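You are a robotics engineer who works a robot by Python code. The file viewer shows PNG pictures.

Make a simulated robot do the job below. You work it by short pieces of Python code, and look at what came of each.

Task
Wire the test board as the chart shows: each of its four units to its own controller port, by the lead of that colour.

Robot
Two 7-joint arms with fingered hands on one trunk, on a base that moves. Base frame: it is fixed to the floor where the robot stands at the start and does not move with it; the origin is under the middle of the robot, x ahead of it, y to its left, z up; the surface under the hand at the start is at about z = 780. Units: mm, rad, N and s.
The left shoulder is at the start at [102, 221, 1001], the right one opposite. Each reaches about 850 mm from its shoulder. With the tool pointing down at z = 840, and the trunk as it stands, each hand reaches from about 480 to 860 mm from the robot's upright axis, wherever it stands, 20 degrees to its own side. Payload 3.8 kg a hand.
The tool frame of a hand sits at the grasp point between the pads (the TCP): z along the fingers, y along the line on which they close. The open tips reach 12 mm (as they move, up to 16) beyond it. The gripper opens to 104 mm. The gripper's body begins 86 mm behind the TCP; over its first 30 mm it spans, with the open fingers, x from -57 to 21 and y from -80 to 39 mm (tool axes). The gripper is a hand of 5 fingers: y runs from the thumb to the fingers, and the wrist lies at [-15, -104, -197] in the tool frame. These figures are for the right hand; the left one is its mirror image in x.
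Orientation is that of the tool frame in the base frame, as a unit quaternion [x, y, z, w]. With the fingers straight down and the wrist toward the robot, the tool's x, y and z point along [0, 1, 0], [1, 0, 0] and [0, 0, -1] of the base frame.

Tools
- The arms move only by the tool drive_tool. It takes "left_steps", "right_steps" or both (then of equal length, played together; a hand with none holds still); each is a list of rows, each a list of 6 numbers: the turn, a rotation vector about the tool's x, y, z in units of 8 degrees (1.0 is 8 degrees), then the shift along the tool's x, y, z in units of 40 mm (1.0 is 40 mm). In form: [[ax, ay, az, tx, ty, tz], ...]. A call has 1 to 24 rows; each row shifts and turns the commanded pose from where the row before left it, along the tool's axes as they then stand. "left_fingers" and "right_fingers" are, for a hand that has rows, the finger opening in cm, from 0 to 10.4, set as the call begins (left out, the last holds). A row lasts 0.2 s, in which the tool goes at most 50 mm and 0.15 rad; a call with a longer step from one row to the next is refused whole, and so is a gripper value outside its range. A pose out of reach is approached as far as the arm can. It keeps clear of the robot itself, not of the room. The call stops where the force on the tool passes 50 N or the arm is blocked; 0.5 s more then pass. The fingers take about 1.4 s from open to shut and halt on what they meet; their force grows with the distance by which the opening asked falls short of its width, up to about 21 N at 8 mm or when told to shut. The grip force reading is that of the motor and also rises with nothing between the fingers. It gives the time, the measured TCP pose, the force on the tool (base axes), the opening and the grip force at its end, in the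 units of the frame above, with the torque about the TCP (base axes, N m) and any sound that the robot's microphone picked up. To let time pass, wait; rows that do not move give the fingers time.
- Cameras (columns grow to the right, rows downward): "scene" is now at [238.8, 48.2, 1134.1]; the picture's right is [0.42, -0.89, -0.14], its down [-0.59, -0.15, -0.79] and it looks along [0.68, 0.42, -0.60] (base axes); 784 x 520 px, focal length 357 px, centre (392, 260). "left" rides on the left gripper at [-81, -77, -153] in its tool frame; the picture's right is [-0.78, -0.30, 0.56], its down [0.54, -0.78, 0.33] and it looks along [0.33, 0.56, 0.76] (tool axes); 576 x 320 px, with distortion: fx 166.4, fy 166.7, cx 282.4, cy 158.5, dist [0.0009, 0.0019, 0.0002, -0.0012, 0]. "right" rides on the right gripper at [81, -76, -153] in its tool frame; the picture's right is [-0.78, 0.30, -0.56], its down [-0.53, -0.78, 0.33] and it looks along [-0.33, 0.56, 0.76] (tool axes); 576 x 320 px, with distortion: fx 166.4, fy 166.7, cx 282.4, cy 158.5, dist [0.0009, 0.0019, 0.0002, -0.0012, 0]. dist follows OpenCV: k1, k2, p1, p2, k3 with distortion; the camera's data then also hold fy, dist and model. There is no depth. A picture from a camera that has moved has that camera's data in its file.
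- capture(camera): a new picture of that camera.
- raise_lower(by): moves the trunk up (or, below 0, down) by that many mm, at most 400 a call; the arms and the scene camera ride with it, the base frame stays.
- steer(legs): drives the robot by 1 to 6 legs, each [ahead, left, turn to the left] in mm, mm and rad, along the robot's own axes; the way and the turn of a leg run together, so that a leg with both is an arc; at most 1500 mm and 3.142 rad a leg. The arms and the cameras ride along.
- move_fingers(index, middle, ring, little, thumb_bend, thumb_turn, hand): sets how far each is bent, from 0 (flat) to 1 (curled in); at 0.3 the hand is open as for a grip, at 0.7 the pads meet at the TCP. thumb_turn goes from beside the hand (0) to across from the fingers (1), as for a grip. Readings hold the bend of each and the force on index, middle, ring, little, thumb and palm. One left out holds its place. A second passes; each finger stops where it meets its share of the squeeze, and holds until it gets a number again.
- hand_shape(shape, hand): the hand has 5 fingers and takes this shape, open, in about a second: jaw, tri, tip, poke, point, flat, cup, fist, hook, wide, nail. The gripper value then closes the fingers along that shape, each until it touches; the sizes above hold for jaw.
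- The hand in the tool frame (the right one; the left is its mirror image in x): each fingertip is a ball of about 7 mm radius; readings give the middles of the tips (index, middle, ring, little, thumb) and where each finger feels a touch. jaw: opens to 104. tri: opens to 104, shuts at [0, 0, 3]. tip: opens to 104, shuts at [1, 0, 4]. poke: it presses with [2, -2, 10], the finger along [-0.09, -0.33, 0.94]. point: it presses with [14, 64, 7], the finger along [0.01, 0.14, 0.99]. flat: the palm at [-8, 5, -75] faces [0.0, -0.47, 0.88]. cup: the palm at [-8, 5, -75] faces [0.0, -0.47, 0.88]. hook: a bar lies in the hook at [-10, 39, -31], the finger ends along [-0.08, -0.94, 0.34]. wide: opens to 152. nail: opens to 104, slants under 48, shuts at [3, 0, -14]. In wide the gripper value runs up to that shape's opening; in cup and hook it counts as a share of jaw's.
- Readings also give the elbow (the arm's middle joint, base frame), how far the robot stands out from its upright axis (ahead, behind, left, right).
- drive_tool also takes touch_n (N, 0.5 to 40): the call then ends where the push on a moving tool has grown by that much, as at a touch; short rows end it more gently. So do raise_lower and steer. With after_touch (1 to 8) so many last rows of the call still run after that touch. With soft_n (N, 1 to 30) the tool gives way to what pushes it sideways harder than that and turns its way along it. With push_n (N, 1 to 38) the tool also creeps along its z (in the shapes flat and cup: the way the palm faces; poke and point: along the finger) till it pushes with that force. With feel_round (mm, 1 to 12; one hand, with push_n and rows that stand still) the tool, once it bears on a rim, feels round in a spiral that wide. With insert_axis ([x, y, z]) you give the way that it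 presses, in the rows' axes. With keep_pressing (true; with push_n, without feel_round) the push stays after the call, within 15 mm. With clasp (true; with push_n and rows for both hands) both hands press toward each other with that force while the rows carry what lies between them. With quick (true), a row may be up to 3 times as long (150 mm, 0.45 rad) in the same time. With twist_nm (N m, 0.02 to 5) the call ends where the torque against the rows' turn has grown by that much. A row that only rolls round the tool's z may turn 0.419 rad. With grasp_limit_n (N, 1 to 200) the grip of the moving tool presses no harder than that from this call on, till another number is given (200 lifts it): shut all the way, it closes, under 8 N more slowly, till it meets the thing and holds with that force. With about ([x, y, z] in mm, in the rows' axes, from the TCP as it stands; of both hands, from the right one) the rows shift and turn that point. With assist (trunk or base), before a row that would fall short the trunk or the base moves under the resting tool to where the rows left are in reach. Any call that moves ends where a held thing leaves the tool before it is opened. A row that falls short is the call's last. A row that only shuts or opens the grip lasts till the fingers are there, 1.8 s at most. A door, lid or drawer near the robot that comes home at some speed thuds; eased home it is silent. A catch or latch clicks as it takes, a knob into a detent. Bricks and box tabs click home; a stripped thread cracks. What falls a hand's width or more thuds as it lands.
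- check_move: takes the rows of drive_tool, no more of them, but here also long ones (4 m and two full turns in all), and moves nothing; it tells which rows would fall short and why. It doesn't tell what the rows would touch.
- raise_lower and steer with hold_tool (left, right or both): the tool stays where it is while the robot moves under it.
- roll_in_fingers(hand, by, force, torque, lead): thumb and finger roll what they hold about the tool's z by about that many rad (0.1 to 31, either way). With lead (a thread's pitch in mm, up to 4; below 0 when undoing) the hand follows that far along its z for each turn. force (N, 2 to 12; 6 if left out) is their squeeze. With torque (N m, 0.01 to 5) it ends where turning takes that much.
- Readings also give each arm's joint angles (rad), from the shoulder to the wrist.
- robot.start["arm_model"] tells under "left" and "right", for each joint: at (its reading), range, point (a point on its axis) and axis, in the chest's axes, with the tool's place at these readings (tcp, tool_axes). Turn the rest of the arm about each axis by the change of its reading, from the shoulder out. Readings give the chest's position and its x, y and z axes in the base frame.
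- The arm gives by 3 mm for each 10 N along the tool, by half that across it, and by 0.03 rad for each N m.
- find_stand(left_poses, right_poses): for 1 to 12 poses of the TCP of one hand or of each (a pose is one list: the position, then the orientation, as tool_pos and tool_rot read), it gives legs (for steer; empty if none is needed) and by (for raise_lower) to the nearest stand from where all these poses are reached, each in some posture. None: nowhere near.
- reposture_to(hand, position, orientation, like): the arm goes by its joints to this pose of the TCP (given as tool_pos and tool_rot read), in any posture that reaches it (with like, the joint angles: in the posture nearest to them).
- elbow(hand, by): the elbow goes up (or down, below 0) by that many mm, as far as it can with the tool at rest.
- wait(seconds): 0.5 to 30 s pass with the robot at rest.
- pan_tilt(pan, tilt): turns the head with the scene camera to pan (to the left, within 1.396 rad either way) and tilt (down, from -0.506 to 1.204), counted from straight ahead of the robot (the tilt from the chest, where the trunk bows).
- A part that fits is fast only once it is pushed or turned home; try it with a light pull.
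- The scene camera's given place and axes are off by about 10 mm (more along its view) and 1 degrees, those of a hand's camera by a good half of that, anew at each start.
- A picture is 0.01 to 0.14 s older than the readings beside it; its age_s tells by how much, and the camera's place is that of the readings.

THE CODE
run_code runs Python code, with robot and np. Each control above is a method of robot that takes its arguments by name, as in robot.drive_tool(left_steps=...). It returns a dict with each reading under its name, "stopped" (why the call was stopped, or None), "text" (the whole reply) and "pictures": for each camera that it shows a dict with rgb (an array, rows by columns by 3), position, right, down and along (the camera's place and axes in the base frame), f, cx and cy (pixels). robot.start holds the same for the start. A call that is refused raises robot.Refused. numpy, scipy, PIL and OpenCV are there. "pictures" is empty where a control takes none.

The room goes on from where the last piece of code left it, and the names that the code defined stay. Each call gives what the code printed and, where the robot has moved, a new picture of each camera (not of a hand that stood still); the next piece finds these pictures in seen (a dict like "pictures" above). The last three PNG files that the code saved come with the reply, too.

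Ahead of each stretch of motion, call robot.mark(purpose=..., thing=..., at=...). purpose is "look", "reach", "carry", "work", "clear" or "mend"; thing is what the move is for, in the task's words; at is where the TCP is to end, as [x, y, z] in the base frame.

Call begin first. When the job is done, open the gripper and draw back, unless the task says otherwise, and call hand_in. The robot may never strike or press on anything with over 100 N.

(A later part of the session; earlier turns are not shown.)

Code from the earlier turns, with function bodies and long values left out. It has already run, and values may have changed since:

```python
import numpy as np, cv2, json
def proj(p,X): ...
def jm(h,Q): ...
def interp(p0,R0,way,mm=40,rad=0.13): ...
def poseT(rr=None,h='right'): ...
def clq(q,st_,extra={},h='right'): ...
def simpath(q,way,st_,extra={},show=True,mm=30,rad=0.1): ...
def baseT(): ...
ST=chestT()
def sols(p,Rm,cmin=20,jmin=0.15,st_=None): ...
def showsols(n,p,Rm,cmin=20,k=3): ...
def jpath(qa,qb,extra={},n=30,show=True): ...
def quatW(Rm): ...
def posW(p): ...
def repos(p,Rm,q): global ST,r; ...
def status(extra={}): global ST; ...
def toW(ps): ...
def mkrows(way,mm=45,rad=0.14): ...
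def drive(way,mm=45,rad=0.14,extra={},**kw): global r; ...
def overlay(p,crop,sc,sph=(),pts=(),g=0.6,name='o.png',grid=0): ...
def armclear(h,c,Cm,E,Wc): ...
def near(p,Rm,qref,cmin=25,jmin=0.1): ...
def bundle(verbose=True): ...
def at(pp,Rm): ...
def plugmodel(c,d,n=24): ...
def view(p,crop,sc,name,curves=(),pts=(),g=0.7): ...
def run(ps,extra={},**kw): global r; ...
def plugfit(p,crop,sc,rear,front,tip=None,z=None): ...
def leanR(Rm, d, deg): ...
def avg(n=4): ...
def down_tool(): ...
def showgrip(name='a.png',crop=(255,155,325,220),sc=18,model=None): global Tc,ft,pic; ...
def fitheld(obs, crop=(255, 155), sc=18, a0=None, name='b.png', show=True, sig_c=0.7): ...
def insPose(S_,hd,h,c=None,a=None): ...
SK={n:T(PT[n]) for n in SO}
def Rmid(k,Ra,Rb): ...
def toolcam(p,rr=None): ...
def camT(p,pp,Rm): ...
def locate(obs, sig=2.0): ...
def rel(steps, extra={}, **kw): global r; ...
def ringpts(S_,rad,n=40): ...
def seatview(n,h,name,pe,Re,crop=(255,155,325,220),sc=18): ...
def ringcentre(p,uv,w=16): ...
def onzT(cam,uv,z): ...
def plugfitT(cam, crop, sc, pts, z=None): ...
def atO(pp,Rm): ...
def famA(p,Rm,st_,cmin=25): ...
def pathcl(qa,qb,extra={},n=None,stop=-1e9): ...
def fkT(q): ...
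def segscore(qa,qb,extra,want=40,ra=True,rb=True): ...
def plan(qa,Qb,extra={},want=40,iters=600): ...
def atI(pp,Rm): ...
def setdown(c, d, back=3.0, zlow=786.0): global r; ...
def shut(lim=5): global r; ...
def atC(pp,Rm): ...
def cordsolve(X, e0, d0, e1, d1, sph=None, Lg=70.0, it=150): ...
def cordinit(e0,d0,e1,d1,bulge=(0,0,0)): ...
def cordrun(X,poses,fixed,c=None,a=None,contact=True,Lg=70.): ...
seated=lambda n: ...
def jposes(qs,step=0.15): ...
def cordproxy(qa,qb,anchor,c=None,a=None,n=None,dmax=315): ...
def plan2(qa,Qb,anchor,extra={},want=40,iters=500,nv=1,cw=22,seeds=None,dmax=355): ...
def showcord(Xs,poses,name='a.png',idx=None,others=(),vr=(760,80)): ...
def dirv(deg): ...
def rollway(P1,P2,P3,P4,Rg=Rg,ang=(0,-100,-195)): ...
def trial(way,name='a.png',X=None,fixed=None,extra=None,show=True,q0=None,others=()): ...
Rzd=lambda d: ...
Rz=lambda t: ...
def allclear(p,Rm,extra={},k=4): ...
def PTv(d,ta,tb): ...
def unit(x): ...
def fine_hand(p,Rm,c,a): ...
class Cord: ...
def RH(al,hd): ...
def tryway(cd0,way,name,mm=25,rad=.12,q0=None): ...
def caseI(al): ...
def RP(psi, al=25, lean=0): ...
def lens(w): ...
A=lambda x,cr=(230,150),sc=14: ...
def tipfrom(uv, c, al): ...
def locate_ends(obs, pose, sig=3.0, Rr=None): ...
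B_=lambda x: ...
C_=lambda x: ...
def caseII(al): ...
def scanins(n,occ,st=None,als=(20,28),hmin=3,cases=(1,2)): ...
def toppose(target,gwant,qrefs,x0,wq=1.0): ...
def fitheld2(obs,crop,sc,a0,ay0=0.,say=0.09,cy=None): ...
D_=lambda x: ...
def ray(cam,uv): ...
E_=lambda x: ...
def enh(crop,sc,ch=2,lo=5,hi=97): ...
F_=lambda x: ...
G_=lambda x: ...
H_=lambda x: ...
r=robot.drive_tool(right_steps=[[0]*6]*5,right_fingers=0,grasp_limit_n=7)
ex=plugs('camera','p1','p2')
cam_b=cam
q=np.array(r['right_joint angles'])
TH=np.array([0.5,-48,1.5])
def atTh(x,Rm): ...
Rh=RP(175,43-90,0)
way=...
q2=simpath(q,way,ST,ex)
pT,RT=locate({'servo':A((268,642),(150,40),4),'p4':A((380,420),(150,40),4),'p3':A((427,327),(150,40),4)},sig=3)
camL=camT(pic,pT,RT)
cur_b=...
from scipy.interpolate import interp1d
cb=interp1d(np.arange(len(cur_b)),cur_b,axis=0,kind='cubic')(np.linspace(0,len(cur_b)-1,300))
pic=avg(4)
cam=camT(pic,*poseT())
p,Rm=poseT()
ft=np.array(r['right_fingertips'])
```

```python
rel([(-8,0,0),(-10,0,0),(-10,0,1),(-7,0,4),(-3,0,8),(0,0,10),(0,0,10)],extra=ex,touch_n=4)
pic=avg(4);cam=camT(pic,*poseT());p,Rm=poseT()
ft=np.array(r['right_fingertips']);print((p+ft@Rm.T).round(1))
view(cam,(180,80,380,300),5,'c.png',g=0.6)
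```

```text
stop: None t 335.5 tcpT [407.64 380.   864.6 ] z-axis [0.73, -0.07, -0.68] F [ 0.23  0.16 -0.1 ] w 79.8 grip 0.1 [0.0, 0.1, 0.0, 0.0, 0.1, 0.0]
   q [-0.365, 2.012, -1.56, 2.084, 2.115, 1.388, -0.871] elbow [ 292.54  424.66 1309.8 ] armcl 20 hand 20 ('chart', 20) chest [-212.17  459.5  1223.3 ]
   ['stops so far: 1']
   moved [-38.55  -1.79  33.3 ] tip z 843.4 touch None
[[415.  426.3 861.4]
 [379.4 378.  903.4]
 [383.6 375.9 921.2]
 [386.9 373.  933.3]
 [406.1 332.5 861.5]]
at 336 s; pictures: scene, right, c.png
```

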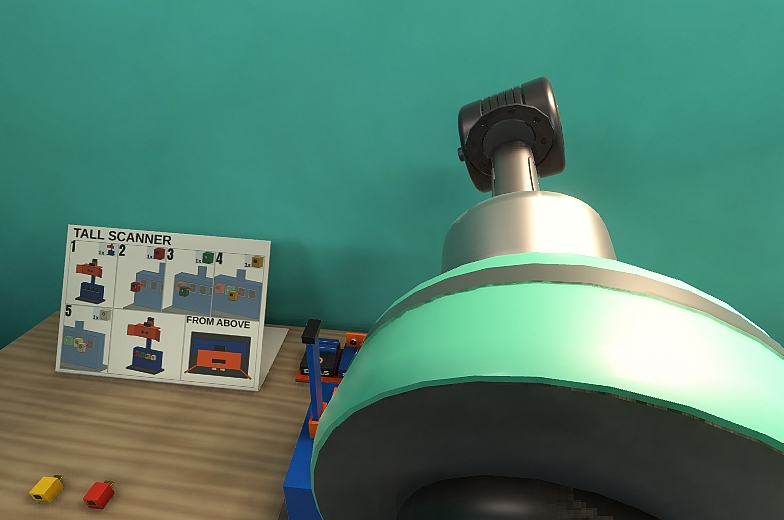

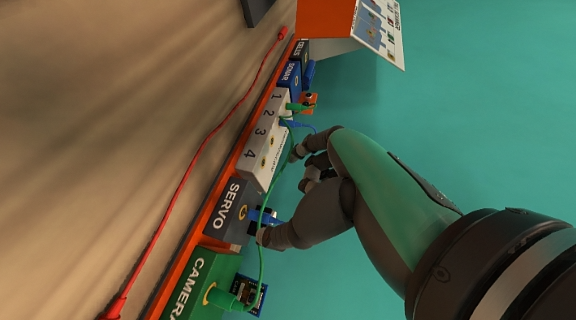

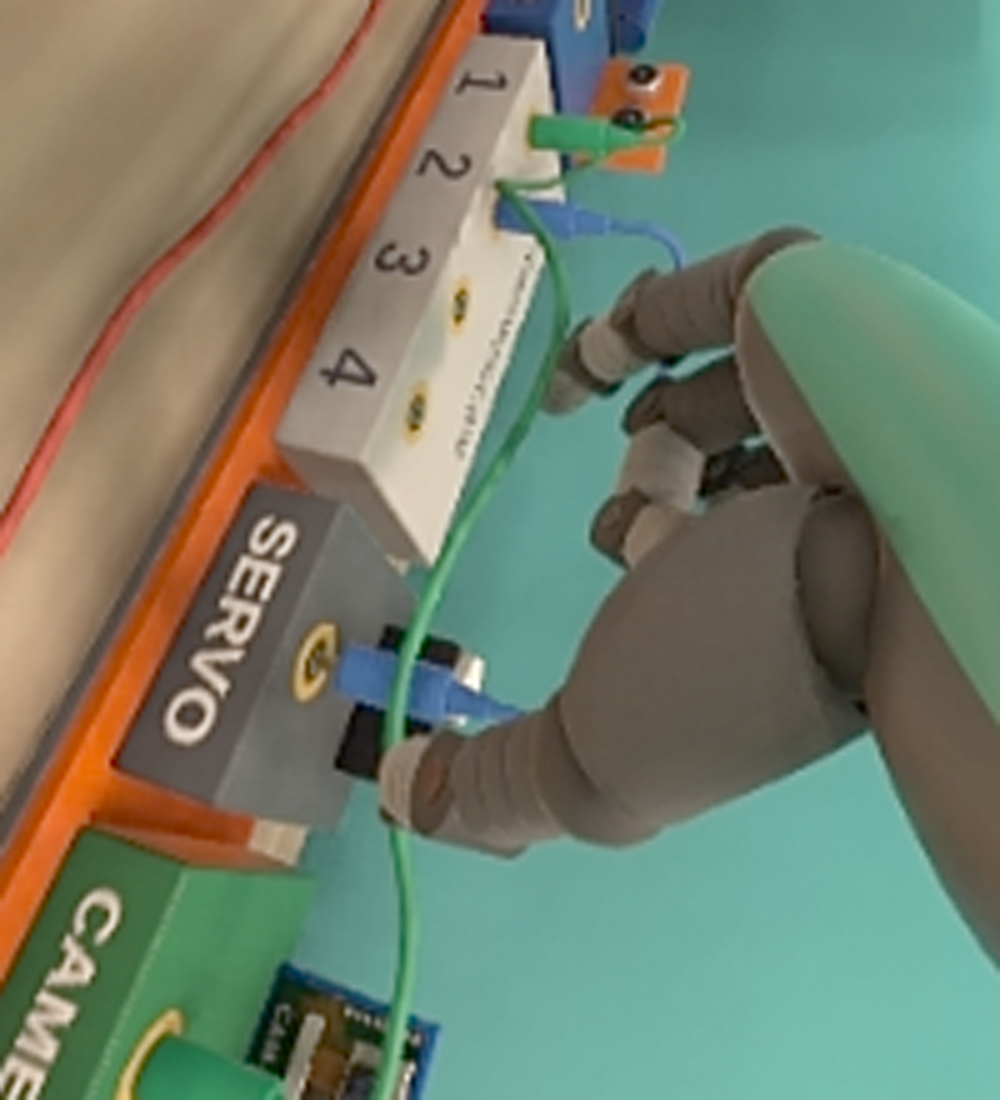

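```python
p,Rm=poseT();q=np.array(r['right_joint angles'])
Rs=RP(175,23-90,0);pS=np.array([447.0,354.0,857.0])
way=[(p+[2,-8,8],RP(175,39-90,0)),(np.array([420,360,876.]),RP(175,32-90,0)),(np.array([436,355,874.]),RP(175,26-90,0)),(pS+[0,0,10],Rs),(pS,Rs)]
simpath(q,way,ST,ex)
robot.mark(purpose='reach',thing='blue lead plug at SERVO',at=posW(pS))
run(interp(p,Rm,way,12,0.08),extra=ex,right_fingers=2.0)
pic=avg(4);cam=camT(pic,*poseT());p,Rm=poseT()
ft=np.array(r['right_fingertips']);print(ft[[0,4]], p+Rm@(ft[0]+ft[4])/2)
view(cam,(230,145,310,215),14,'a.png',pts=[SK['servo'],p+Rm@ft[0],p+Rm@ft[4]],g=0.5)
view(cam,(150,40,350,300),4,'c.png',g=0.6)
```

```text
-> [409.64 372.   872.6 ] q [-0.37, 1.99, -1.59, 2.09, 2.14, 1.47, -0.93] elbow [ 291.94  419.24 1305.04] arm 13 (end 13) hand 14 ('chart', 20) err 0.0
   -> [420. 360. 876.] q [-0.35, 1.93, -1.61, 2.05, 2.18, 1.57, -1.02] elbow [ 295.23  409.08 1288.55] arm 14 (end 14) hand 15 ('chart', 20) err 0.0
   -> [436. 355. 874.] q [-0.34, 1.86, -1.6, 1.98, 2.23, 1.62, -1.09] elbow [ 297.38  400.01 1271.94] arm 19 (end 25) hand 23 ('chart', 20) err 0.0
   -> [447. 354. 867.] q [-0.33, 1.81, -1.59, 1.92, 2.26, 1.64, -1.13] elbow [ 298.34  393.83 1258.97] arm 31 (end 31) hand 30 ('fservo', 0) err 0.0
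   -> [447. 354. 857.] q [-0.32, 1.78, -1.58, 1.89, 2.26, 1.63, -1.14] elbow [ 298.66  390.18 1250.46] arm 33 (end 33) hand 27 ('fservo', 0) err 0.0
stop: None t 337.6 tcpT [448.02 355.05 857.8 ] z-axis [0.92, -0.07, -0.39] F [-0.55  0.31  0.1 ] w 20.1 grip 0.0 [0.1, 0.0, 0.1, 0.1, 0.0, 0.0]
   q [-0.319, 1.78, -1.585, 1.883, 2.251, 1.628, -1.134] elbow [ 301.61  388.47 1251.9 ] armcl 34 hand 27 ('fservo', 0) chest [-211.99  459.37 1223.3 ]
   ['stops so far: 1']
   pinch [433.3  355.43 861.55] err [1.02 1.05 0.8 ] rot 0.007
[[  2.8  16.1 -14.2]
 [  2.6 -18.3 -15.1]] [433.44 355.12 861.05]
at 338 s; pictures: scene, right, a.png, c.png
```

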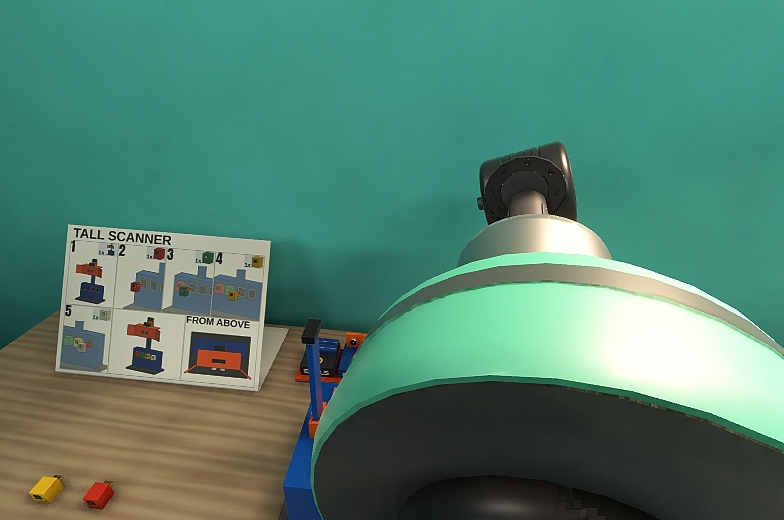

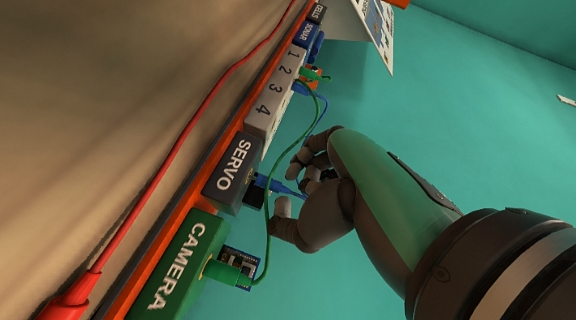

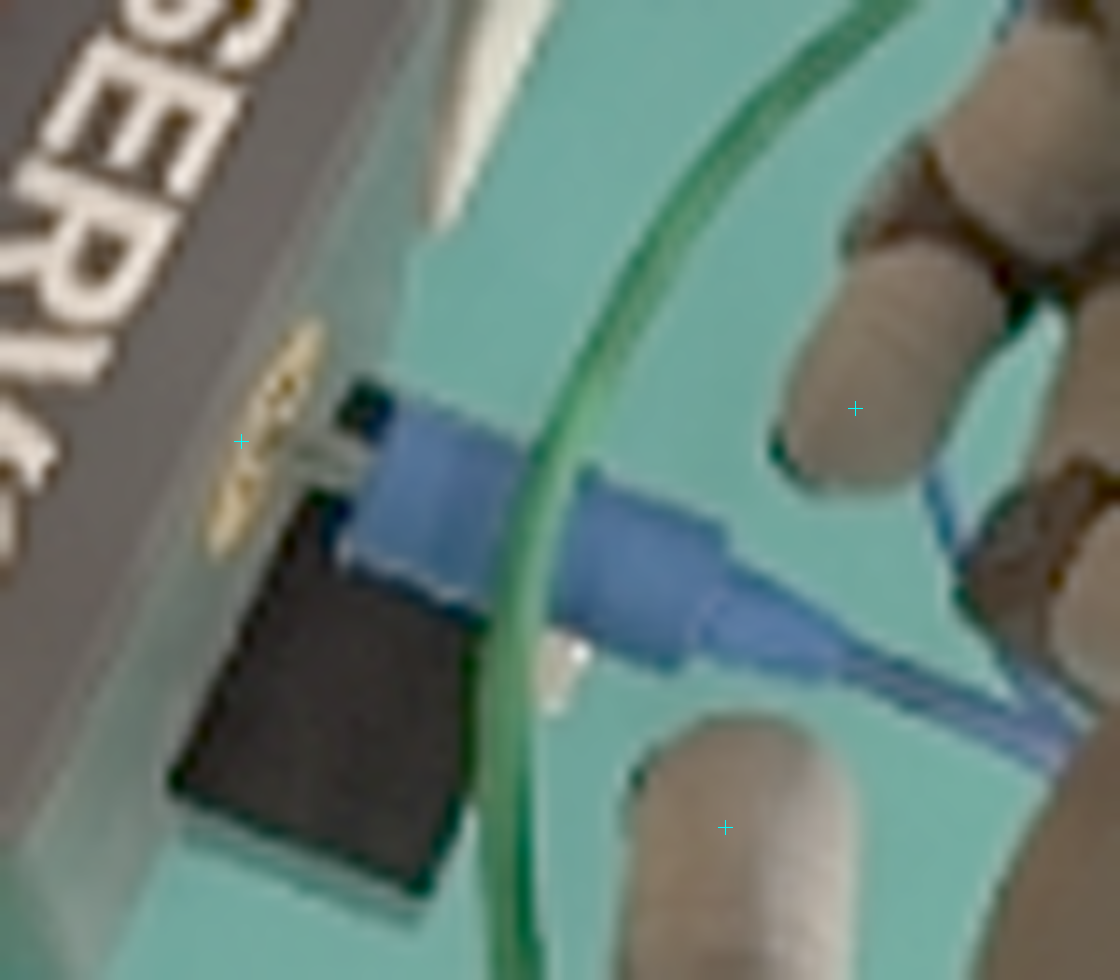

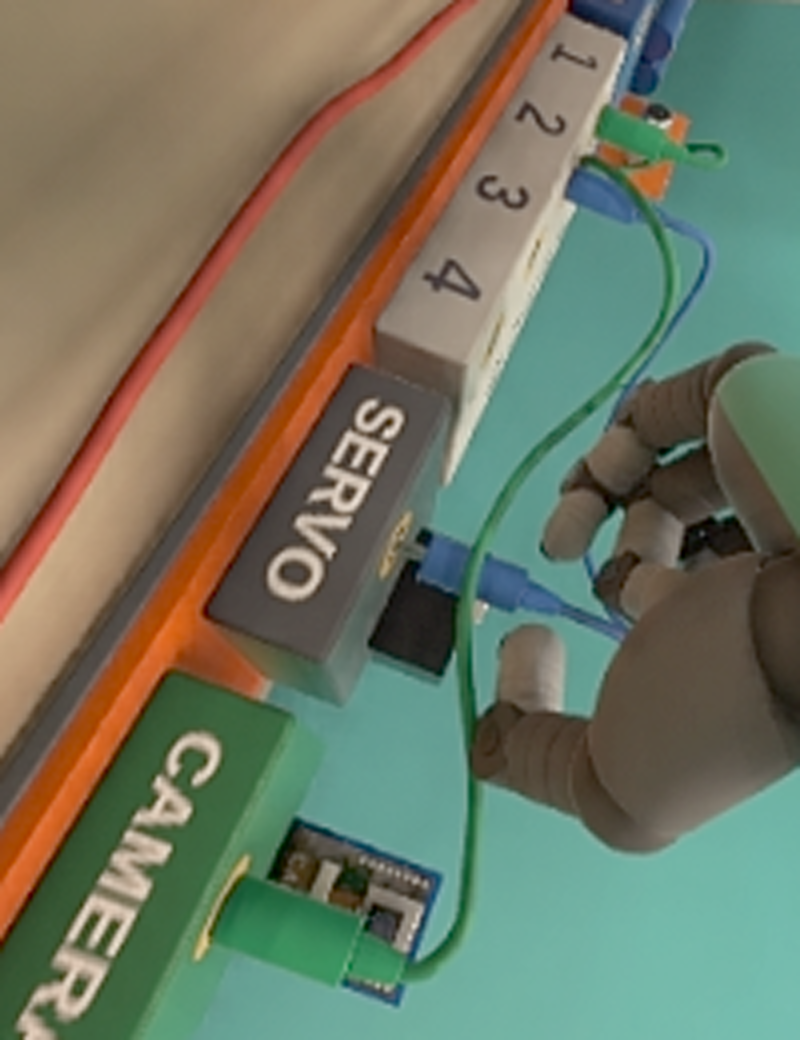

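```python
rel([(-0.3,-0.2,-1.5),(0,0,0),(0,0,0),(0,0,0),(0,0,0)],extra=ex,right_fingers=0,grasp_limit_n=7)
pic=avg(4);cam=camT(pic,*poseT());p,Rm=poseT()
ft=np.array(r['right_fingertips']);print(ft[[0,4]], p+Rm@(ft[0]+ft[4])/2)
view(cam,(230,145,310,215),14,'a.png',g=0.5)
```

```text
stop: None t 339.1 tcpT [447.06 355.34 855.5 ] z-axis [0.92, -0.07, -0.39] F [-0.28  0.67  0.8 ] w 3.6 grip 3.6 [3.9, 0.1, 0.0, 0.0, 4.2, 0.0]
   q [-0.319, 1.773, -1.583, 1.878, 2.253, 1.625, -1.136] elbow [ 299.02  388.77 1250.7 ] armcl 35 hand 27 ('fservo', 0) chest [-212.29  459.43 1223.3 ]
   ['stops so far: 1']
   moved [-0.96  0.29 -2.3 ] tip z 827.9 touch [[7.5, 2.0, -9.5], None, None, None, [7.4, -9.6, -8.5]]
[[  4.4   5.9 -12.8]
 [  2.  -14.2 -14.5]] [432.96 352.31 857.91]
at 339 s; pictures: scene, right, a.png
```

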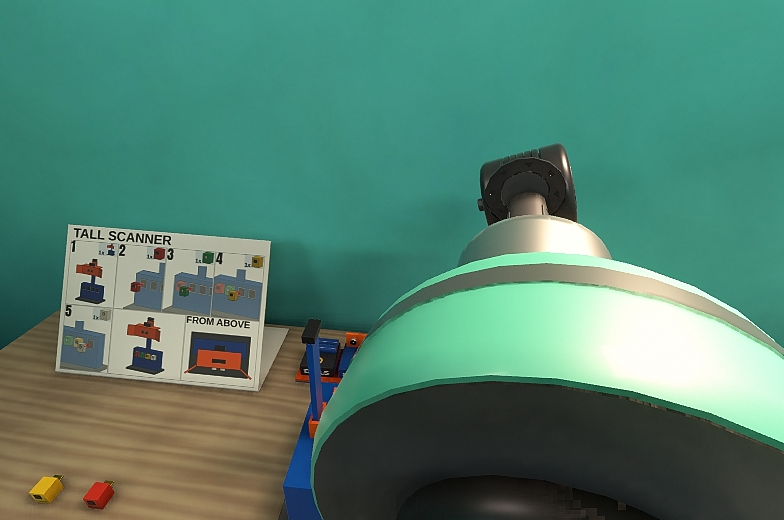

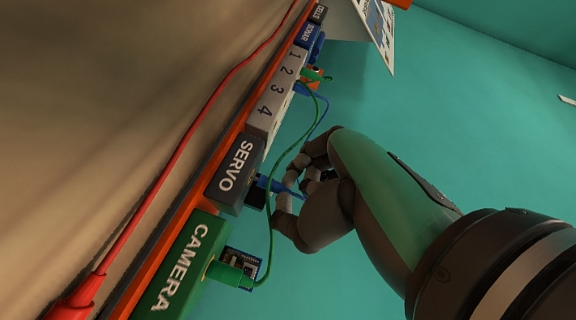

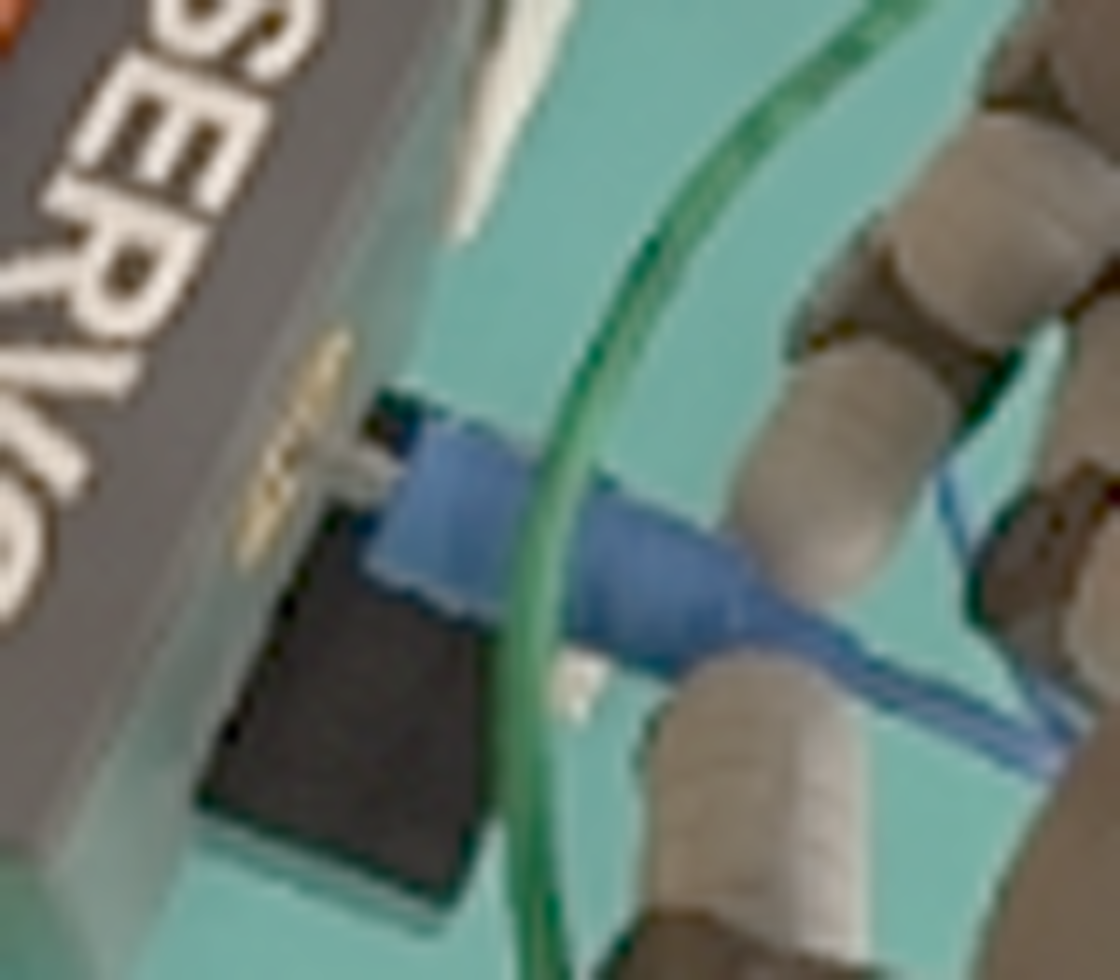

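```python
robot.mark(purpose='work',thing='blue lead plug into SERVO',at=posW(p+[0,0,-9]))
rel([(0,-0.3,0)]*2+[(0,0,-2)]*5,extra=ex,right_fingers=0,grasp_limit_n=18,touch_n=20)
pic=avg(4);cam=camT(pic,*poseT());p,Rm=poseT()
ft=np.array(r['right_fingertips']);print(ft[[0,4]], p+Rm@(ft[0]+ft[4])/2)
view(cam,(230,145,310,215),14,'a.png',g=0.5)
```

```text
stop: None t 341.0 tcpT [448.04 355.15 849.8 ] z-axis [0.92, -0.07, -0.39] F [-0.69  1.15  9.3 ] w 0.0 grip 17.8 [21.8, 0.0, 0.0, 0.0, 16.1, 0.0]
   q [-0.316, 1.749, -1.58, 1.852, 2.253, 1.623, -1.138] elbow [ 299.4   387.06 1242.6 ] armcl 36 hand 23 ('board', 3) chest [-213.14  458.17 1224.4 ]
   ['stops so far: 1']
   moved [ 0.98 -0.19 -5.7 ] tip z 822.1 touch [[6.1, 0.9, -10.6], None, None, None, [3.7, -6.9, -12.1]]
[[  3.9   4.8 -12.9]
 [  1.2 -11.4 -14.7]] [434.11 352.9  852.76]
at 341 s; pictures: scene, right, a.png
```

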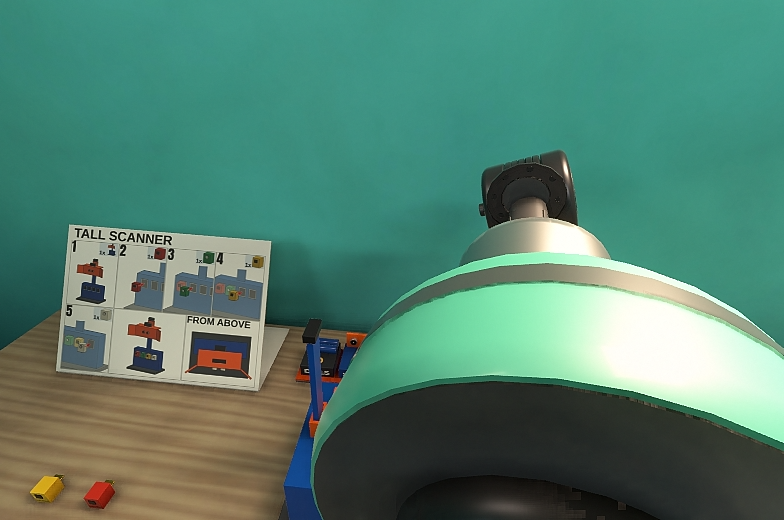

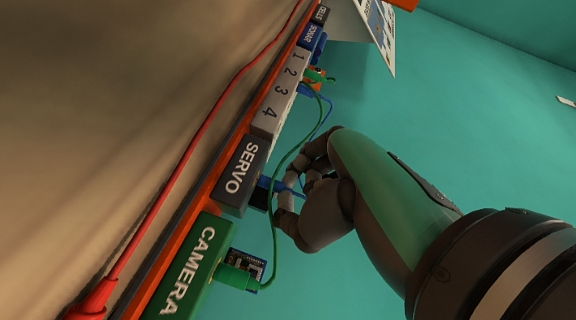

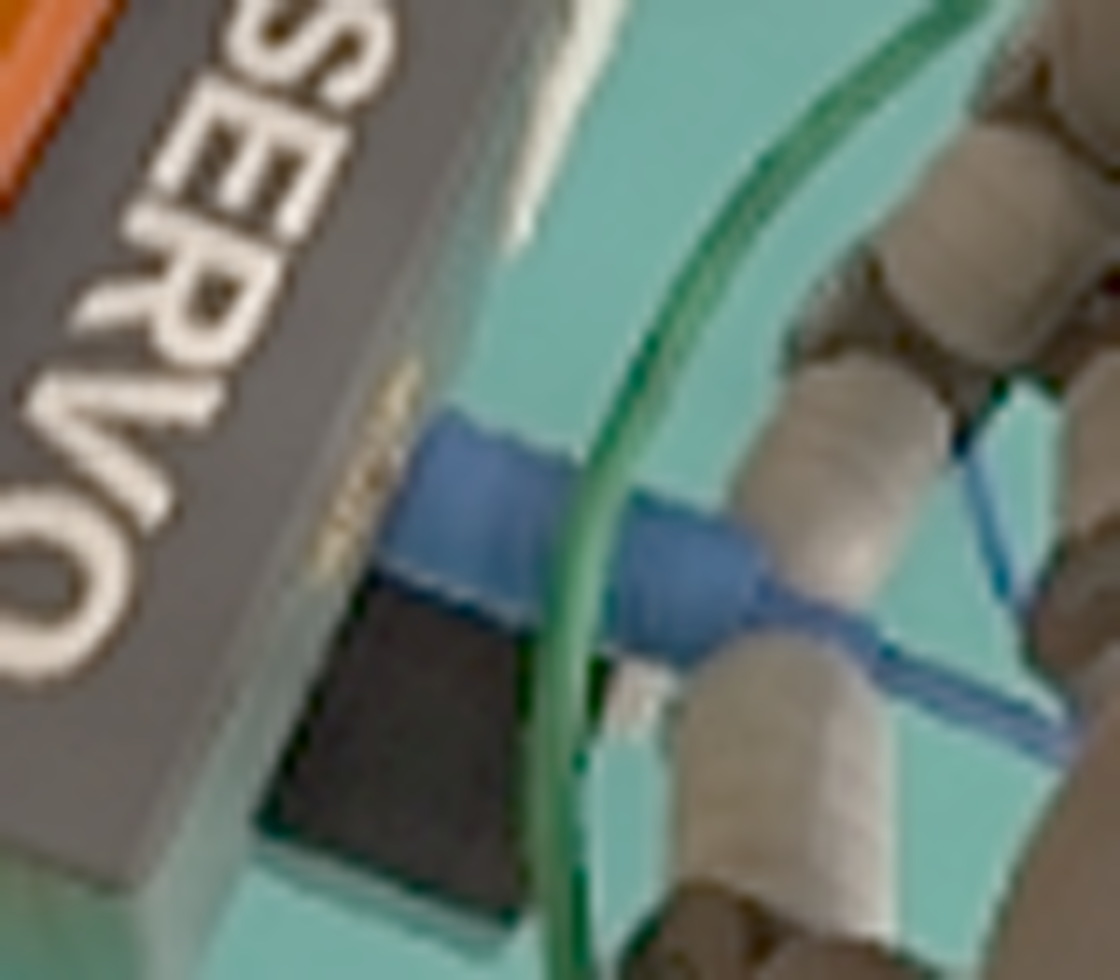

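```python
rel([(-0.2,-0.6,-1.5)]*2+[(0,0,-1.5)]*5,extra=ex,touch_n=14)
pic=avg(4);cam=camT(pic,*poseT());p,Rm=poseT()
view(cam,(230,145,310,215),14,'a.png',g=0.5)
```

```text
stop: stopped in row 7 (right hand): the force on the tool changed by as much as was asked; the commanded pose now lies on the row's line, as far along as the tool got t 342.8 tcpT [449.93 354.37 847.6 ] z-axis [0.92, -0.07, -0.39] F [-1.27  1.88  5.3 ] w 0.0 grip 18.1 [21.0, 0.0, 0.0, 0.1, 17.8, 0.0]
   q [-0.316, 1.74, -1.58, 1.841, 2.251, 1.628, -1.136] elbow [ 298.93  386.75 1238.6 ] armcl 36 hand 21 ('board', 3) chest [-211.93  457.62 1224.4 ]
   ['heard: snap', 'stops so far: 1', "stopped in row 7 (right hand): the force on the tool changed by as much as was asked; the commanded pose now lies on the row's line, as far along as the tool got"]
   moved [ 1.89 -0.77 -2.2 ] tip z 819.9 touch [[5.3, 0.8, -12.4], None, None, None, [3.7, -7.1, -13.6]]
at 343 s; pictures: scene, a.png
```

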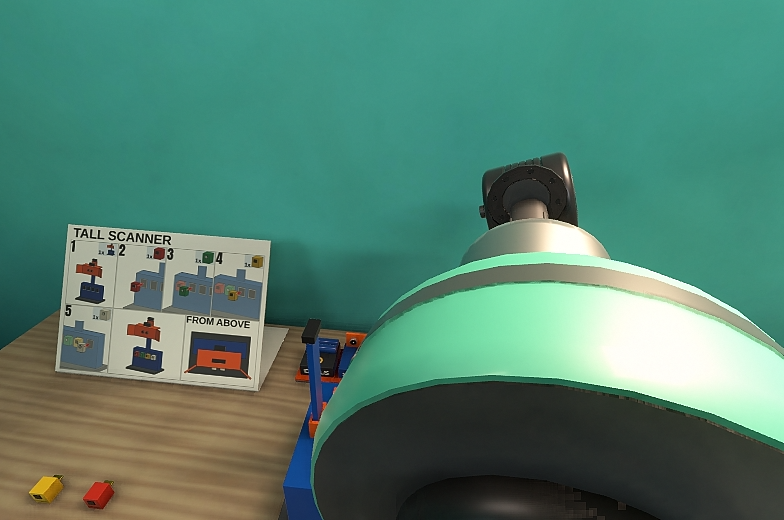

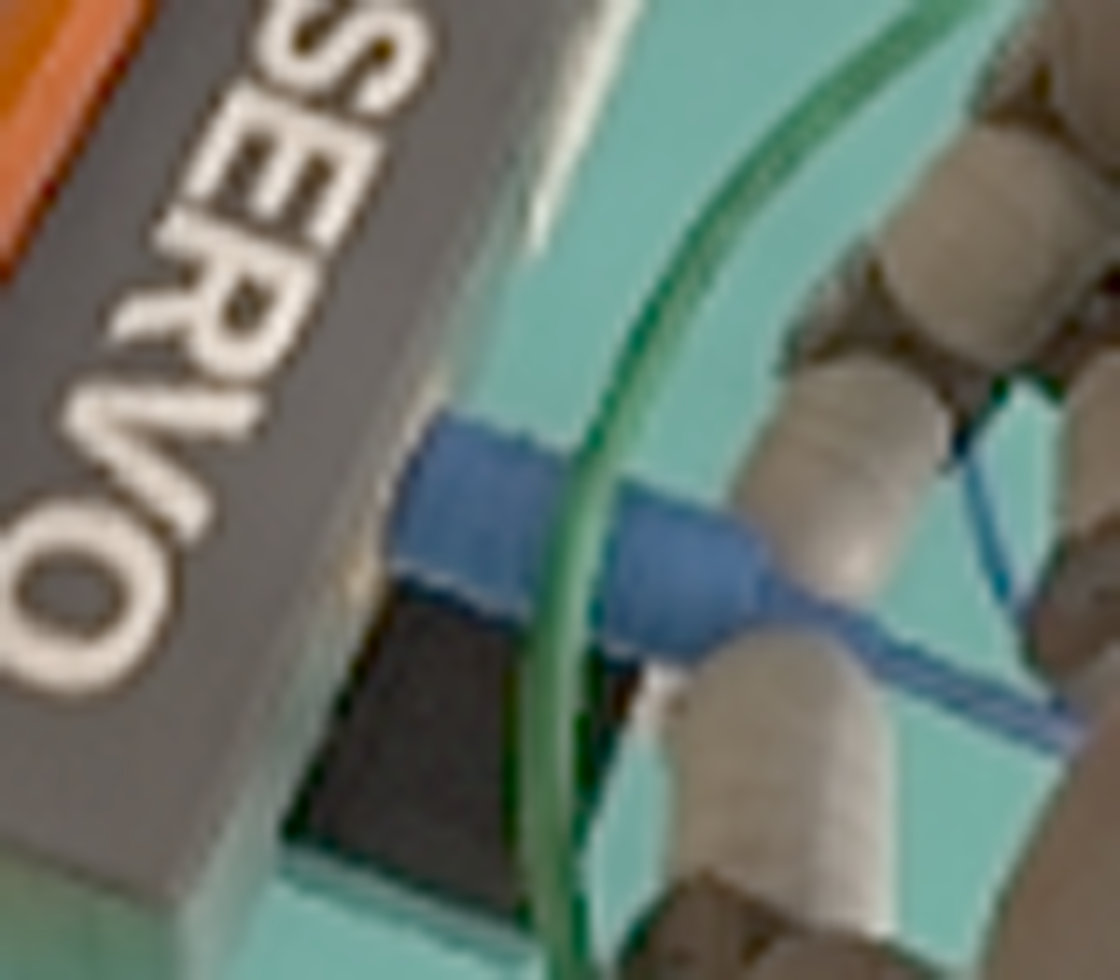

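```python
rel([(-0.5,0.3,2)]*3+[(0,0,1.5)],extra=ex)
pic=avg(4);cam=camT(pic,*poseT());p,Rm=poseT()
view(cam,(230,145,310,215),14,'a.png',g=0.5)
def plugs2(*names): 
    e={}
    for n in names: e['pl_'+n]=(SK[n][0]-6,SK[n][0]+6,SK[n][1]-6,SK[n][1]+6,819,846);e['rl_'+n]=(SK[n][0]-3.5,SK[n][0]+3.5,SK[n][1]-3.5,SK[n][1]+3.5,819,862)
    return e
ex2=plugs2('camera','p1','p2','servo')
for ps_ in (-95,-88,-80,-72):
    for al in (15,22,27):
        for ln in (0,-8):
            RG=RP(ps_,al,ln);pG,_=at([372,243.4,790],RG);cc=[x for x in allclear(pG,RG,ex2,6) if x[1]!='table'];print(ps_,al,ln,cc[:3])
print()
ex3=plugs2('camera','p1','p2','servo','p3')
for ps_ in (-100,-90,-80):
    for al in (-15,-22,-28):
        for ln in (0,-8):
            RG=RP(ps_,al,ln);pG,_=at([369.6,651,790],RG);cc=[x for x in allclear(pG,RG,ex3,6) if x[1]!='table'];print(ps_,al,ln,cc[:4])
```

```text
stop: None t 344.7 tcpT [447.63 355.13 853.6 ] z-axis [0.92, -0.07, -0.38] F [-0.47 -0.32 -0.6 ] w 0.0 grip 8.4 [6.4, 0.0, 0.0, 0.0, 6.6, 0.0]
   q [-0.318, 1.759, -1.583, 1.868, 2.253, 1.637, -1.141] elbow [ 300.04  387.75 1244.  ] armcl 36 hand 26 ('board', 3) chest [-211.15  459.51 1224.2 ]
   ['stops so far: 1']
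   moved [-2.3   0.75  6.  ] tip z 825.8 touch [[4.8, -0.8, -13.4], None, None, None, [3.5, -7.0, -14.4]]
-95 15 0 [(-8.4, 'plate', 3), (-4.0, 'board', 4), (-1.0, 'rl_camera', 15)]
-95 15 -8 [(-3.2, 'plate', 3), (-3.0, 'board', 3), (6.3, 'pl_camera', 4)]
-95 22 0 [(-8.3, 'plate', 3), (-5.8, 'board', 4), (-2.4, 'rl_camera', 5)]
-95 22 -8 [(-3.1, 'plate', 3), (-3.0, 'board', 3), (2.7, 'pl_camera', 4)]
-95 27 0 [(-8.3, 'plate', 3), (-7.4, 'board', 4), (-3.3, 'pl_camera', 4)]
-95 27 -8 [(-3.1, 'plate', 3), (-3.0, 'board', 3), (0.6, 'pl_camera', 4)]
-88 15 0 [(-8.4, 'plate', 3), (-4.0, 'board', 4), (-0.8, 'pl_camera', 4)]
-88 15 -8 [(-3.2, 'board', 3), (-3.2, 'plate', 3), (3.9, 'pl_camera', 4)]
-88 22 0 [(-8.3, 'plate', 3), (-5.8, 'board', 4), (-3.3, 'pl_camera', 4)]
-88 22 -8 [(-3.2, 'board', 3), (-3.1, 'plate', 3), (2.1, 'pl_camera', 4)]
-88 27 0 [(-8.3, 'plate', 3), (-7.4, 'board', 4), (-3.7, 'pl_camera', 4)]
-88 27 -8 [(-3.2, 'board', 3), (-3.1, 'plate', 3), (1.6, 'pl_camera', 4)]
-80 15 0 [(-8.4, 'plate', 3), (-4.0, 'board', 4), (-1.5, 'pl_camera', 4)]
-80 15 -8 [(-3.2, 'plate', 3), (-2.7, 'board', 3), (4.3, 'pl_camera', 4)]
-80 22 0 [(-8.3, 'plate', 3), (-5.8, 'board', 4), (-0.7, 'pl_camera', 4)]
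-80 22 -8 [(-3.1, 'plate', 3), (-2.7, 'board', 3), (4.7, 'pl_camera', 4)]
-80 27 0 [(-8.3, 'plate', 3), (-7.4, 'board', 4), (-0.2, 'pl_camera', 4)]
-80 27 -8 [(-3.1, 'plate', 3), (-2.6, 'board', 3), (5.0, 'pl_camera', 4)]
-72 15 0 [(-8.4, 'plate', 3), (-4.0, 'board', 4), (1.8, 'pl_camera', 4)]
-72 15 -8 [(-3.2, 'plate', 3), (-1.5, 'board', 3), (7.3, 'pl_camera', 4)]
-72 22 0 [(-8.3, 'plate', 3), (-5.8, 'board', 4), (3.2, 'pl_camera', 4)]
-72 22 -8 [(-3.1, 'plate', 3), (-1.5, 'board', 3), (8.5, 'pl_camera', 4)]
-72 27 0 [(-8.3, 'plate', 3), (-7.1, 'board', 4), (4.2, 'pl_camera', 4)]
-72 27 -8 [(-3.1, 'plate', 3), (-1.4, 'board', 3), (9.2, 'pl_camera', 4)]

-100 -15 0 [(-8.5, 'plate', 3), (-2.8, 'board', 4), (1.3, 'scanbody', 1), (8.7, 'scanbase', 1)]
-100 -15 -8 [(-3.5, 'plate', 3), (-0.7, 'scanbody', 1), (-0.1, 'board', 3), (1.8, 'scanbase', 1)]
-100 -22 0 [(-8.5, 'plate', 3), (-4.1, 'board', 4), (0.8, 'scanbody', 1), (7.6, 'scanbase', 1)]
-100 -22 -8 [(-3.7, 'plate', 3), (-1.2, 'scanbody', 1), (-0.1, 'board', 3), (0.7, 'scanbase', 1)]
-100 -28 0 [(-8.5, 'plate', 3), (-5.6, 'board', 4), (-1.5, 'rl_p2', 17), (0.5, 'scanbody', 1)]
-100 -28 -8 [(-3.8, 'plate', 3), (-1.3, 'scanbody', 1), (-0.4, 'scanbase', 1), (-0.1, 'board', 3)]
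-90 -15 0 [(-8.5, 'plate', 3), (-2.8, 'board', 4), (1.8, 'scanbody', 1), (8.7, 'scanbase', 1)]
-90 -15 -8 [(-3.5, 'plate', 3), (-0.8, 'board', 3), (-0.3, 'scanbody', 1), (1.8, 'scanbase', 1)]
-90 -22 0 [(-8.5, 'plate', 3), (-4.1, 'board', 4), (1.8, 'scanbody', 1), (7.6, 'scanbase', 1)]
-90 -22 -8 [(-3.7, 'plate', 3), (-0.8, 'board', 3), (-0.2, 'scanbody', 1), (0.7, 'scanbase', 1)]
-90 -28 0 [(-8.5, 'plate', 3), (-5.6, 'board', 4), (1.8, 'scanbody', 1), (5.9, 'rl_p2', 17)]
-90 -28 -8 [(-3.8, 'plate', 3), (-0.9, 'board', 3), (-0.4, 'scanbase', 1), (-0.0, 'scanbody', 1)]
-80 -15 0 [(-8.5, 'plate', 3), (-2.8, 'board', 4), (3.9, 'scanbody', 1), (9.0, 'scanbase', 1)]
-80 -15 -8 [(-3.5, 'plate', 3), (-0.4, 'board', 3), (1.8, 'scanbody', 1), (1.9, 'scanbase', 1)]
-80 -22 0 [(-8.5, 'plate', 3), (-4.1, 'board', 4), (4.3, 'scanbody', 1), (8.0, 'scanbase', 1)]
-80 -22 -8 [(-3.7, 'plate', 3), (-0.5, 'board', 3), (1.0, 'scanbase', 1), (2.3, 'scanbody', 1)]
-80 -28 0 [(-8.5, 'plate', 3), (-5.6, 'board', 4), (4.6, 'scanbody', 1), (7.0, 'scanbase', 1)]
-80 -28 -8 [(-3.8, 'plate', 3), (-0.5, 'board', 3), (-0.0, 'scanbase', 1), (2.8, 'scanbody', 1)]
at 345 s; pictures: scene, right, a.png
```

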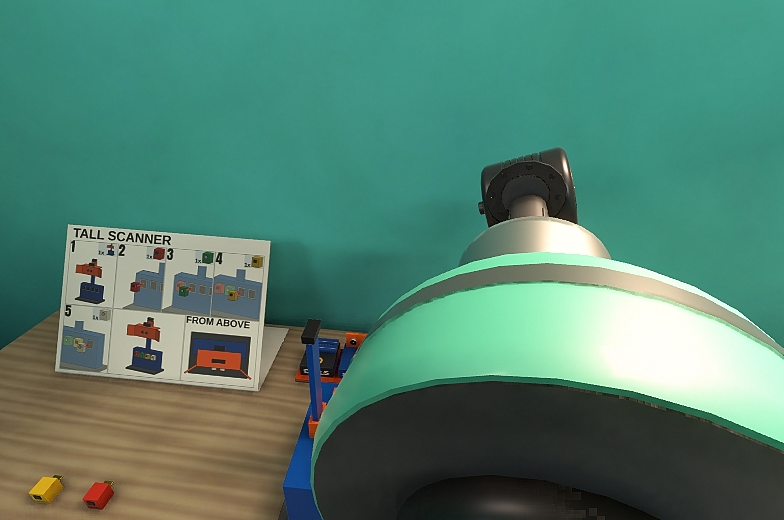

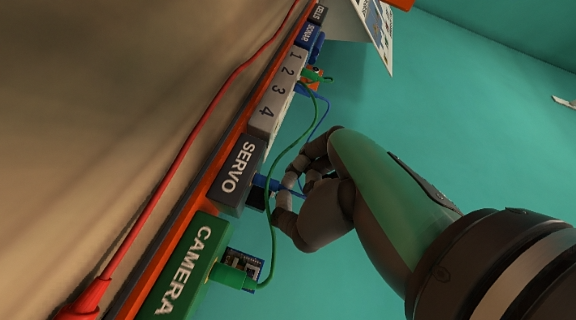

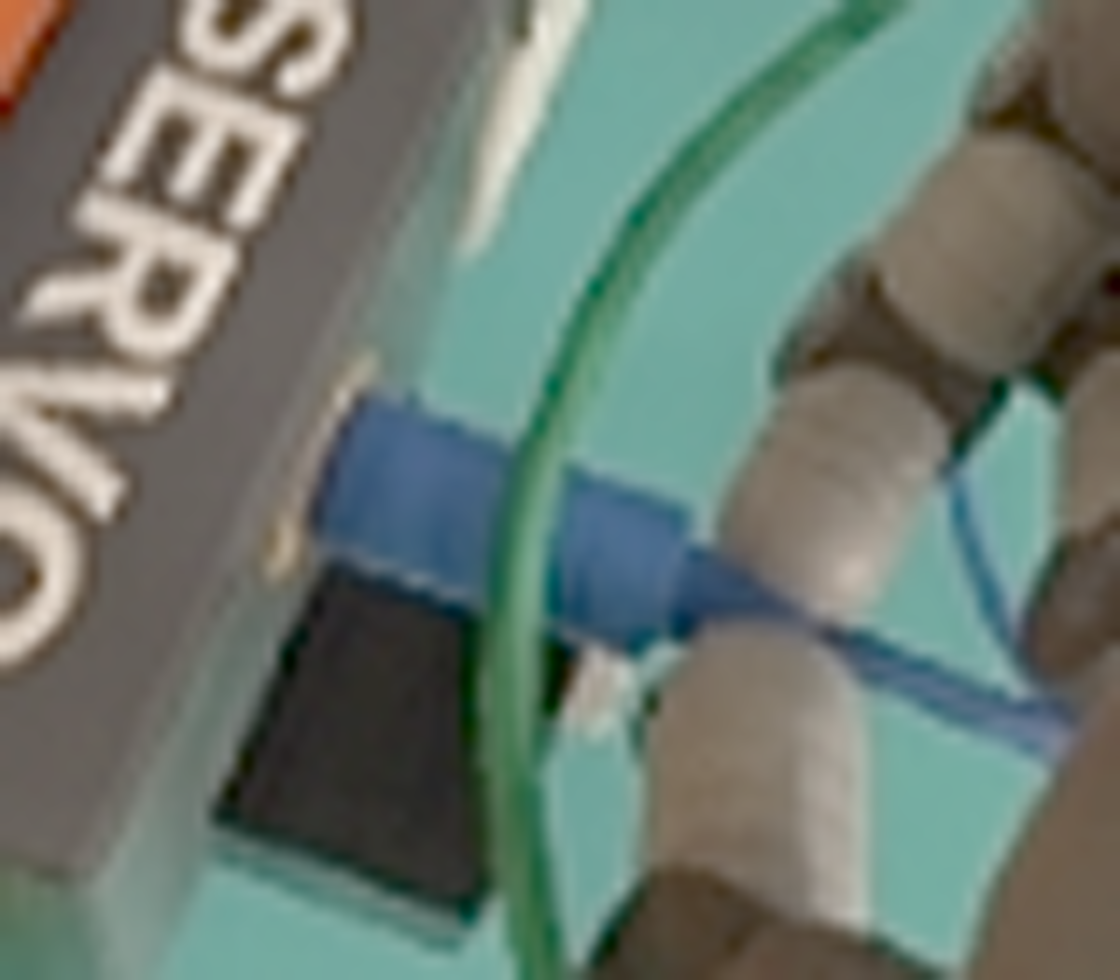

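```python
def scan2(n,occ,als=(22,27),cases=(1,2),hmin=0,sts=((0,0),)):
    e=plugs2(*occ)
    for cs_ in cases:
        for al in als:
            c,a=(caseI if cs_==1 else caseII)(al)
            for hd in range(60,305,5):
                pI,RI=insPose(SK[n],hd,-9,c,a);cc=allclear(pI,RI,e,6);cb=[x for x in cc if x[1]=='board'];cc=[x for x in cc if x[1]!='board']
                if cc[0][0]<hmin or (cb and cb[0][0]<-1): continue
                out=[]
                for dv,dz in sts:
                    Q,cl,E=sols(pI,RI,0,0.1,(ST[0]+[0,dv,dz],ST[1]));s='none'
                    if len(Q):
                        sc=np.minimum(cl,60)/60+np.minimum(jm('right',Q),.4)/.4-0.3*(Q[:,2]>0);i=sc.argmax();s='%s cl %.0f'%(Q[i].round(1).tolist(),cl[i])
                    out.append(s)
                print(n,'c',cs_,al,hd if hd<=180 else hd-360,[x[:2] for x in cc[:2]],cb[0][0] if cb else '',' | '.join(out))
scan2('cells',('camera','p1','p2','servo','p3'),als=(26,),sts=((0,0),(200,0)))
print()
scan2('sonar',('camera','p1','p2','servo','p3','cells'),als=(26,),sts=((0,0),(200,0)))
```

```text
cells c 1 26 145 [(2.3, 'fcells'), (18.6, 'chart2')] 7.9 none | [1.3, -0.0, 2.2, 1.4, 0.3, 0.9, 0.3] cl 37
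cells c 1 26 150 [(5.1, 'fcells'), (19.3, 'table')] 8.2 [1.1, 0.0, 1.8, 0.6, 0.6, 1.6, 0.3] cl 37 | [0.2, -0.1, 0.9, 1.5, 1.8, 1.7, -0.2] cl 50
cells c 1 26 155 [(8.1, 'fcells'), (19.3, 'table')] 8.4 [1.3, -0.0, 2.1, 0.8, 0.2, 1.4, 0.3] cl 59 | [1.3, -0.1, 2.2, 1.6, 0.2, 0.7, 0.3] cl 63
cells c 1 26 160 [(11.1, 'fcells'), (19.3, 'table')] 8.5 [1.3, -0.1, 2.2, 0.9, 0.1, 1.3, 0.4] cl 74 | [1.3, -0.1, 2.3, 1.6, 0.1, 0.6, 0.4] cl 74
cells c 1 26 165 [(14.2, 'fcells'), (19.3, 'table')] 8.6 [1.4, -0.1, 2.2, 1.0, -0.0, 1.1, 0.4] cl 74 | [1.4, -0.1, 2.3, 1.7, -0.1, 0.5, 0.5] cl 74
cells c 1 26 170 [(17.4, 'fcells'), (19.3, 'table')] 8.7 [1.4, -0.1, 2.3, 1.2, -0.1, 1.0, 0.4] cl 74 | [1.3, -0.2, 2.3, 1.7, -0.2, 0.4, 0.6] cl 74
cells c 1 26 175 [(19.3, 'table'), (20.6, 'fcells')] 8.7 [1.4, -0.2, 2.3, 1.2, -0.2, 0.9, 0.5] cl 74 | [1.4, -0.2, 2.3, 1.8, -0.4, 0.3, 0.8] cl 74
cells c 1 26 180 [(19.3, 'table'), (23.0, 'plate')] 8.5 [1.5, -0.2, 2.3, 1.3, -0.3, 0.8, 0.5] cl 74 | [1.4, -0.2, 2.4, 1.8, 2.3, -0.3, -2.0] cl 74
cells c 1 26 -175 [(19.3, 'table'), (21.2, 'scanbody')] 7.5 [1.5, -0.2, 2.4, 1.4, -0.4, 0.7, 0.6] cl 74 | [1.4, -0.2, 2.4, 1.9, 1.9, -0.3, -1.6] cl 74
cells c 1 26 -170 [(19.3, 'table'), (19.6, 'scanbody')] 6.7 [1.5, -0.3, 2.4, 1.5, 2.6, -0.6, -2.4] cl 58 | [1.3, -0.2, 2.4, 1.9, 1.5, -0.3, -1.2] cl 58
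cells c 1 26 -165 [(14.5, 'scanbody'), (17.1, 'fcells')] 4.9 [1.5, -0.3, 2.4, 1.6, 2.4, -0.6, -2.3] cl 41 | [1.3, -0.2, 2.4, 2.0, 1.3, -0.4, -0.9] cl 41
cells c 1 26 -160 [(4.3, 'scanbody'), (14.3, 'fcells')] 2.0 [1.5, -0.3, 2.4, 1.6, 2.1, -0.5, -2.1] cl 24 | [1.2, -0.2, 2.4, 2.0, 1.1, -0.5, -0.8] cl 24
cells c 2 26 135 [(1.8, 'fcells'), (25.9, 'table')] 11.0 [1.6, -0.3, 2.4, 1.7, 1.6, -0.5, 2.0] cl 30 | [-0.7, 1.8, -0.5, 2.0, 0.2, -1.5, 1.6] cl 11
cells c 2 26 140 [(4.2, 'fcells'), (14.2, 'tower')] 11.0 [1.6, -0.3, 2.4, 1.7, 1.3, -0.5, 2.2] cl 14 | [-0.8, 1.9, -0.5, 2.1, 0.1, -1.5, 1.7] cl 10

sonar c 1 26 135 [(0.9, 'rl_cells'), (4.2, 'pl_cells')] 4.1 [1.2, 0.1, 2.0, 0.7, 0.5, 1.6, 0.3] cl 7 | [1.1, 0.0, 2.0, 1.4, 0.7, 1.0, 0.0] cl 7
sonar c 1 26 140 [(2.4, 'rl_cells'), (3.9, 'pl_cells')] 6.1 [1.1, 0.0, 1.8, 0.9, 0.7, 1.5, 0.2] cl 22 | [1.2, 0.0, 2.1, 1.5, 0.5, 0.9, 0.1] cl 22
sonar c 1 26 145 [(2.5, 'rl_cells'), (4.0, 'pl_cells')] 7.7 [1.3, 0.0, 2.2, 1.0, 0.3, 1.3, 0.3] cl 36 | [1.2, -0.0, 2.1, 1.6, 0.5, 0.8, 0.1] cl 36
sonar c 1 26 150 [(4.1, 'rl_cells'), (4.7, 'pl_cells')] 7.9 [1.3, -0.1, 2.2, 1.1, 0.2, 1.2, 0.3] cl 50 | [1.3, -0.0, 2.2, 1.6, 0.3, 0.6, 0.2] cl 50
sonar c 1 26 155 [(7.2, 'pl_cells'), (7.5, 'rl_cells')] 8.1 [1.4, -0.1, 2.2, 1.2, 0.1, 1.1, 0.4] cl 64 | [1.3, -0.1, 2.2, 1.7, 0.3, 0.5, 0.2] cl 64
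sonar c 1 26 160 [(11.0, 'pl_cells'), (12.0, 'rl_cells')] 8.2 [1.4, -0.1, 2.2, 1.3, 0.1, 1.0, 0.4] cl 64 | [1.3, -0.1, 2.3, 1.8, 0.1, 0.4, 0.3] cl 64
sonar c 1 26 165 [(2.3, 'scanbody'), (14.9, 'fcells')] 8.3 [1.4, -0.1, 2.3, 1.4, -0.1, 0.9, 0.5] cl 52 | [1.3, -0.1, 2.3, 1.8, -0.1, 0.3, 0.5] cl 52
at 345 s; pictures: none, as the robot has not moved
```

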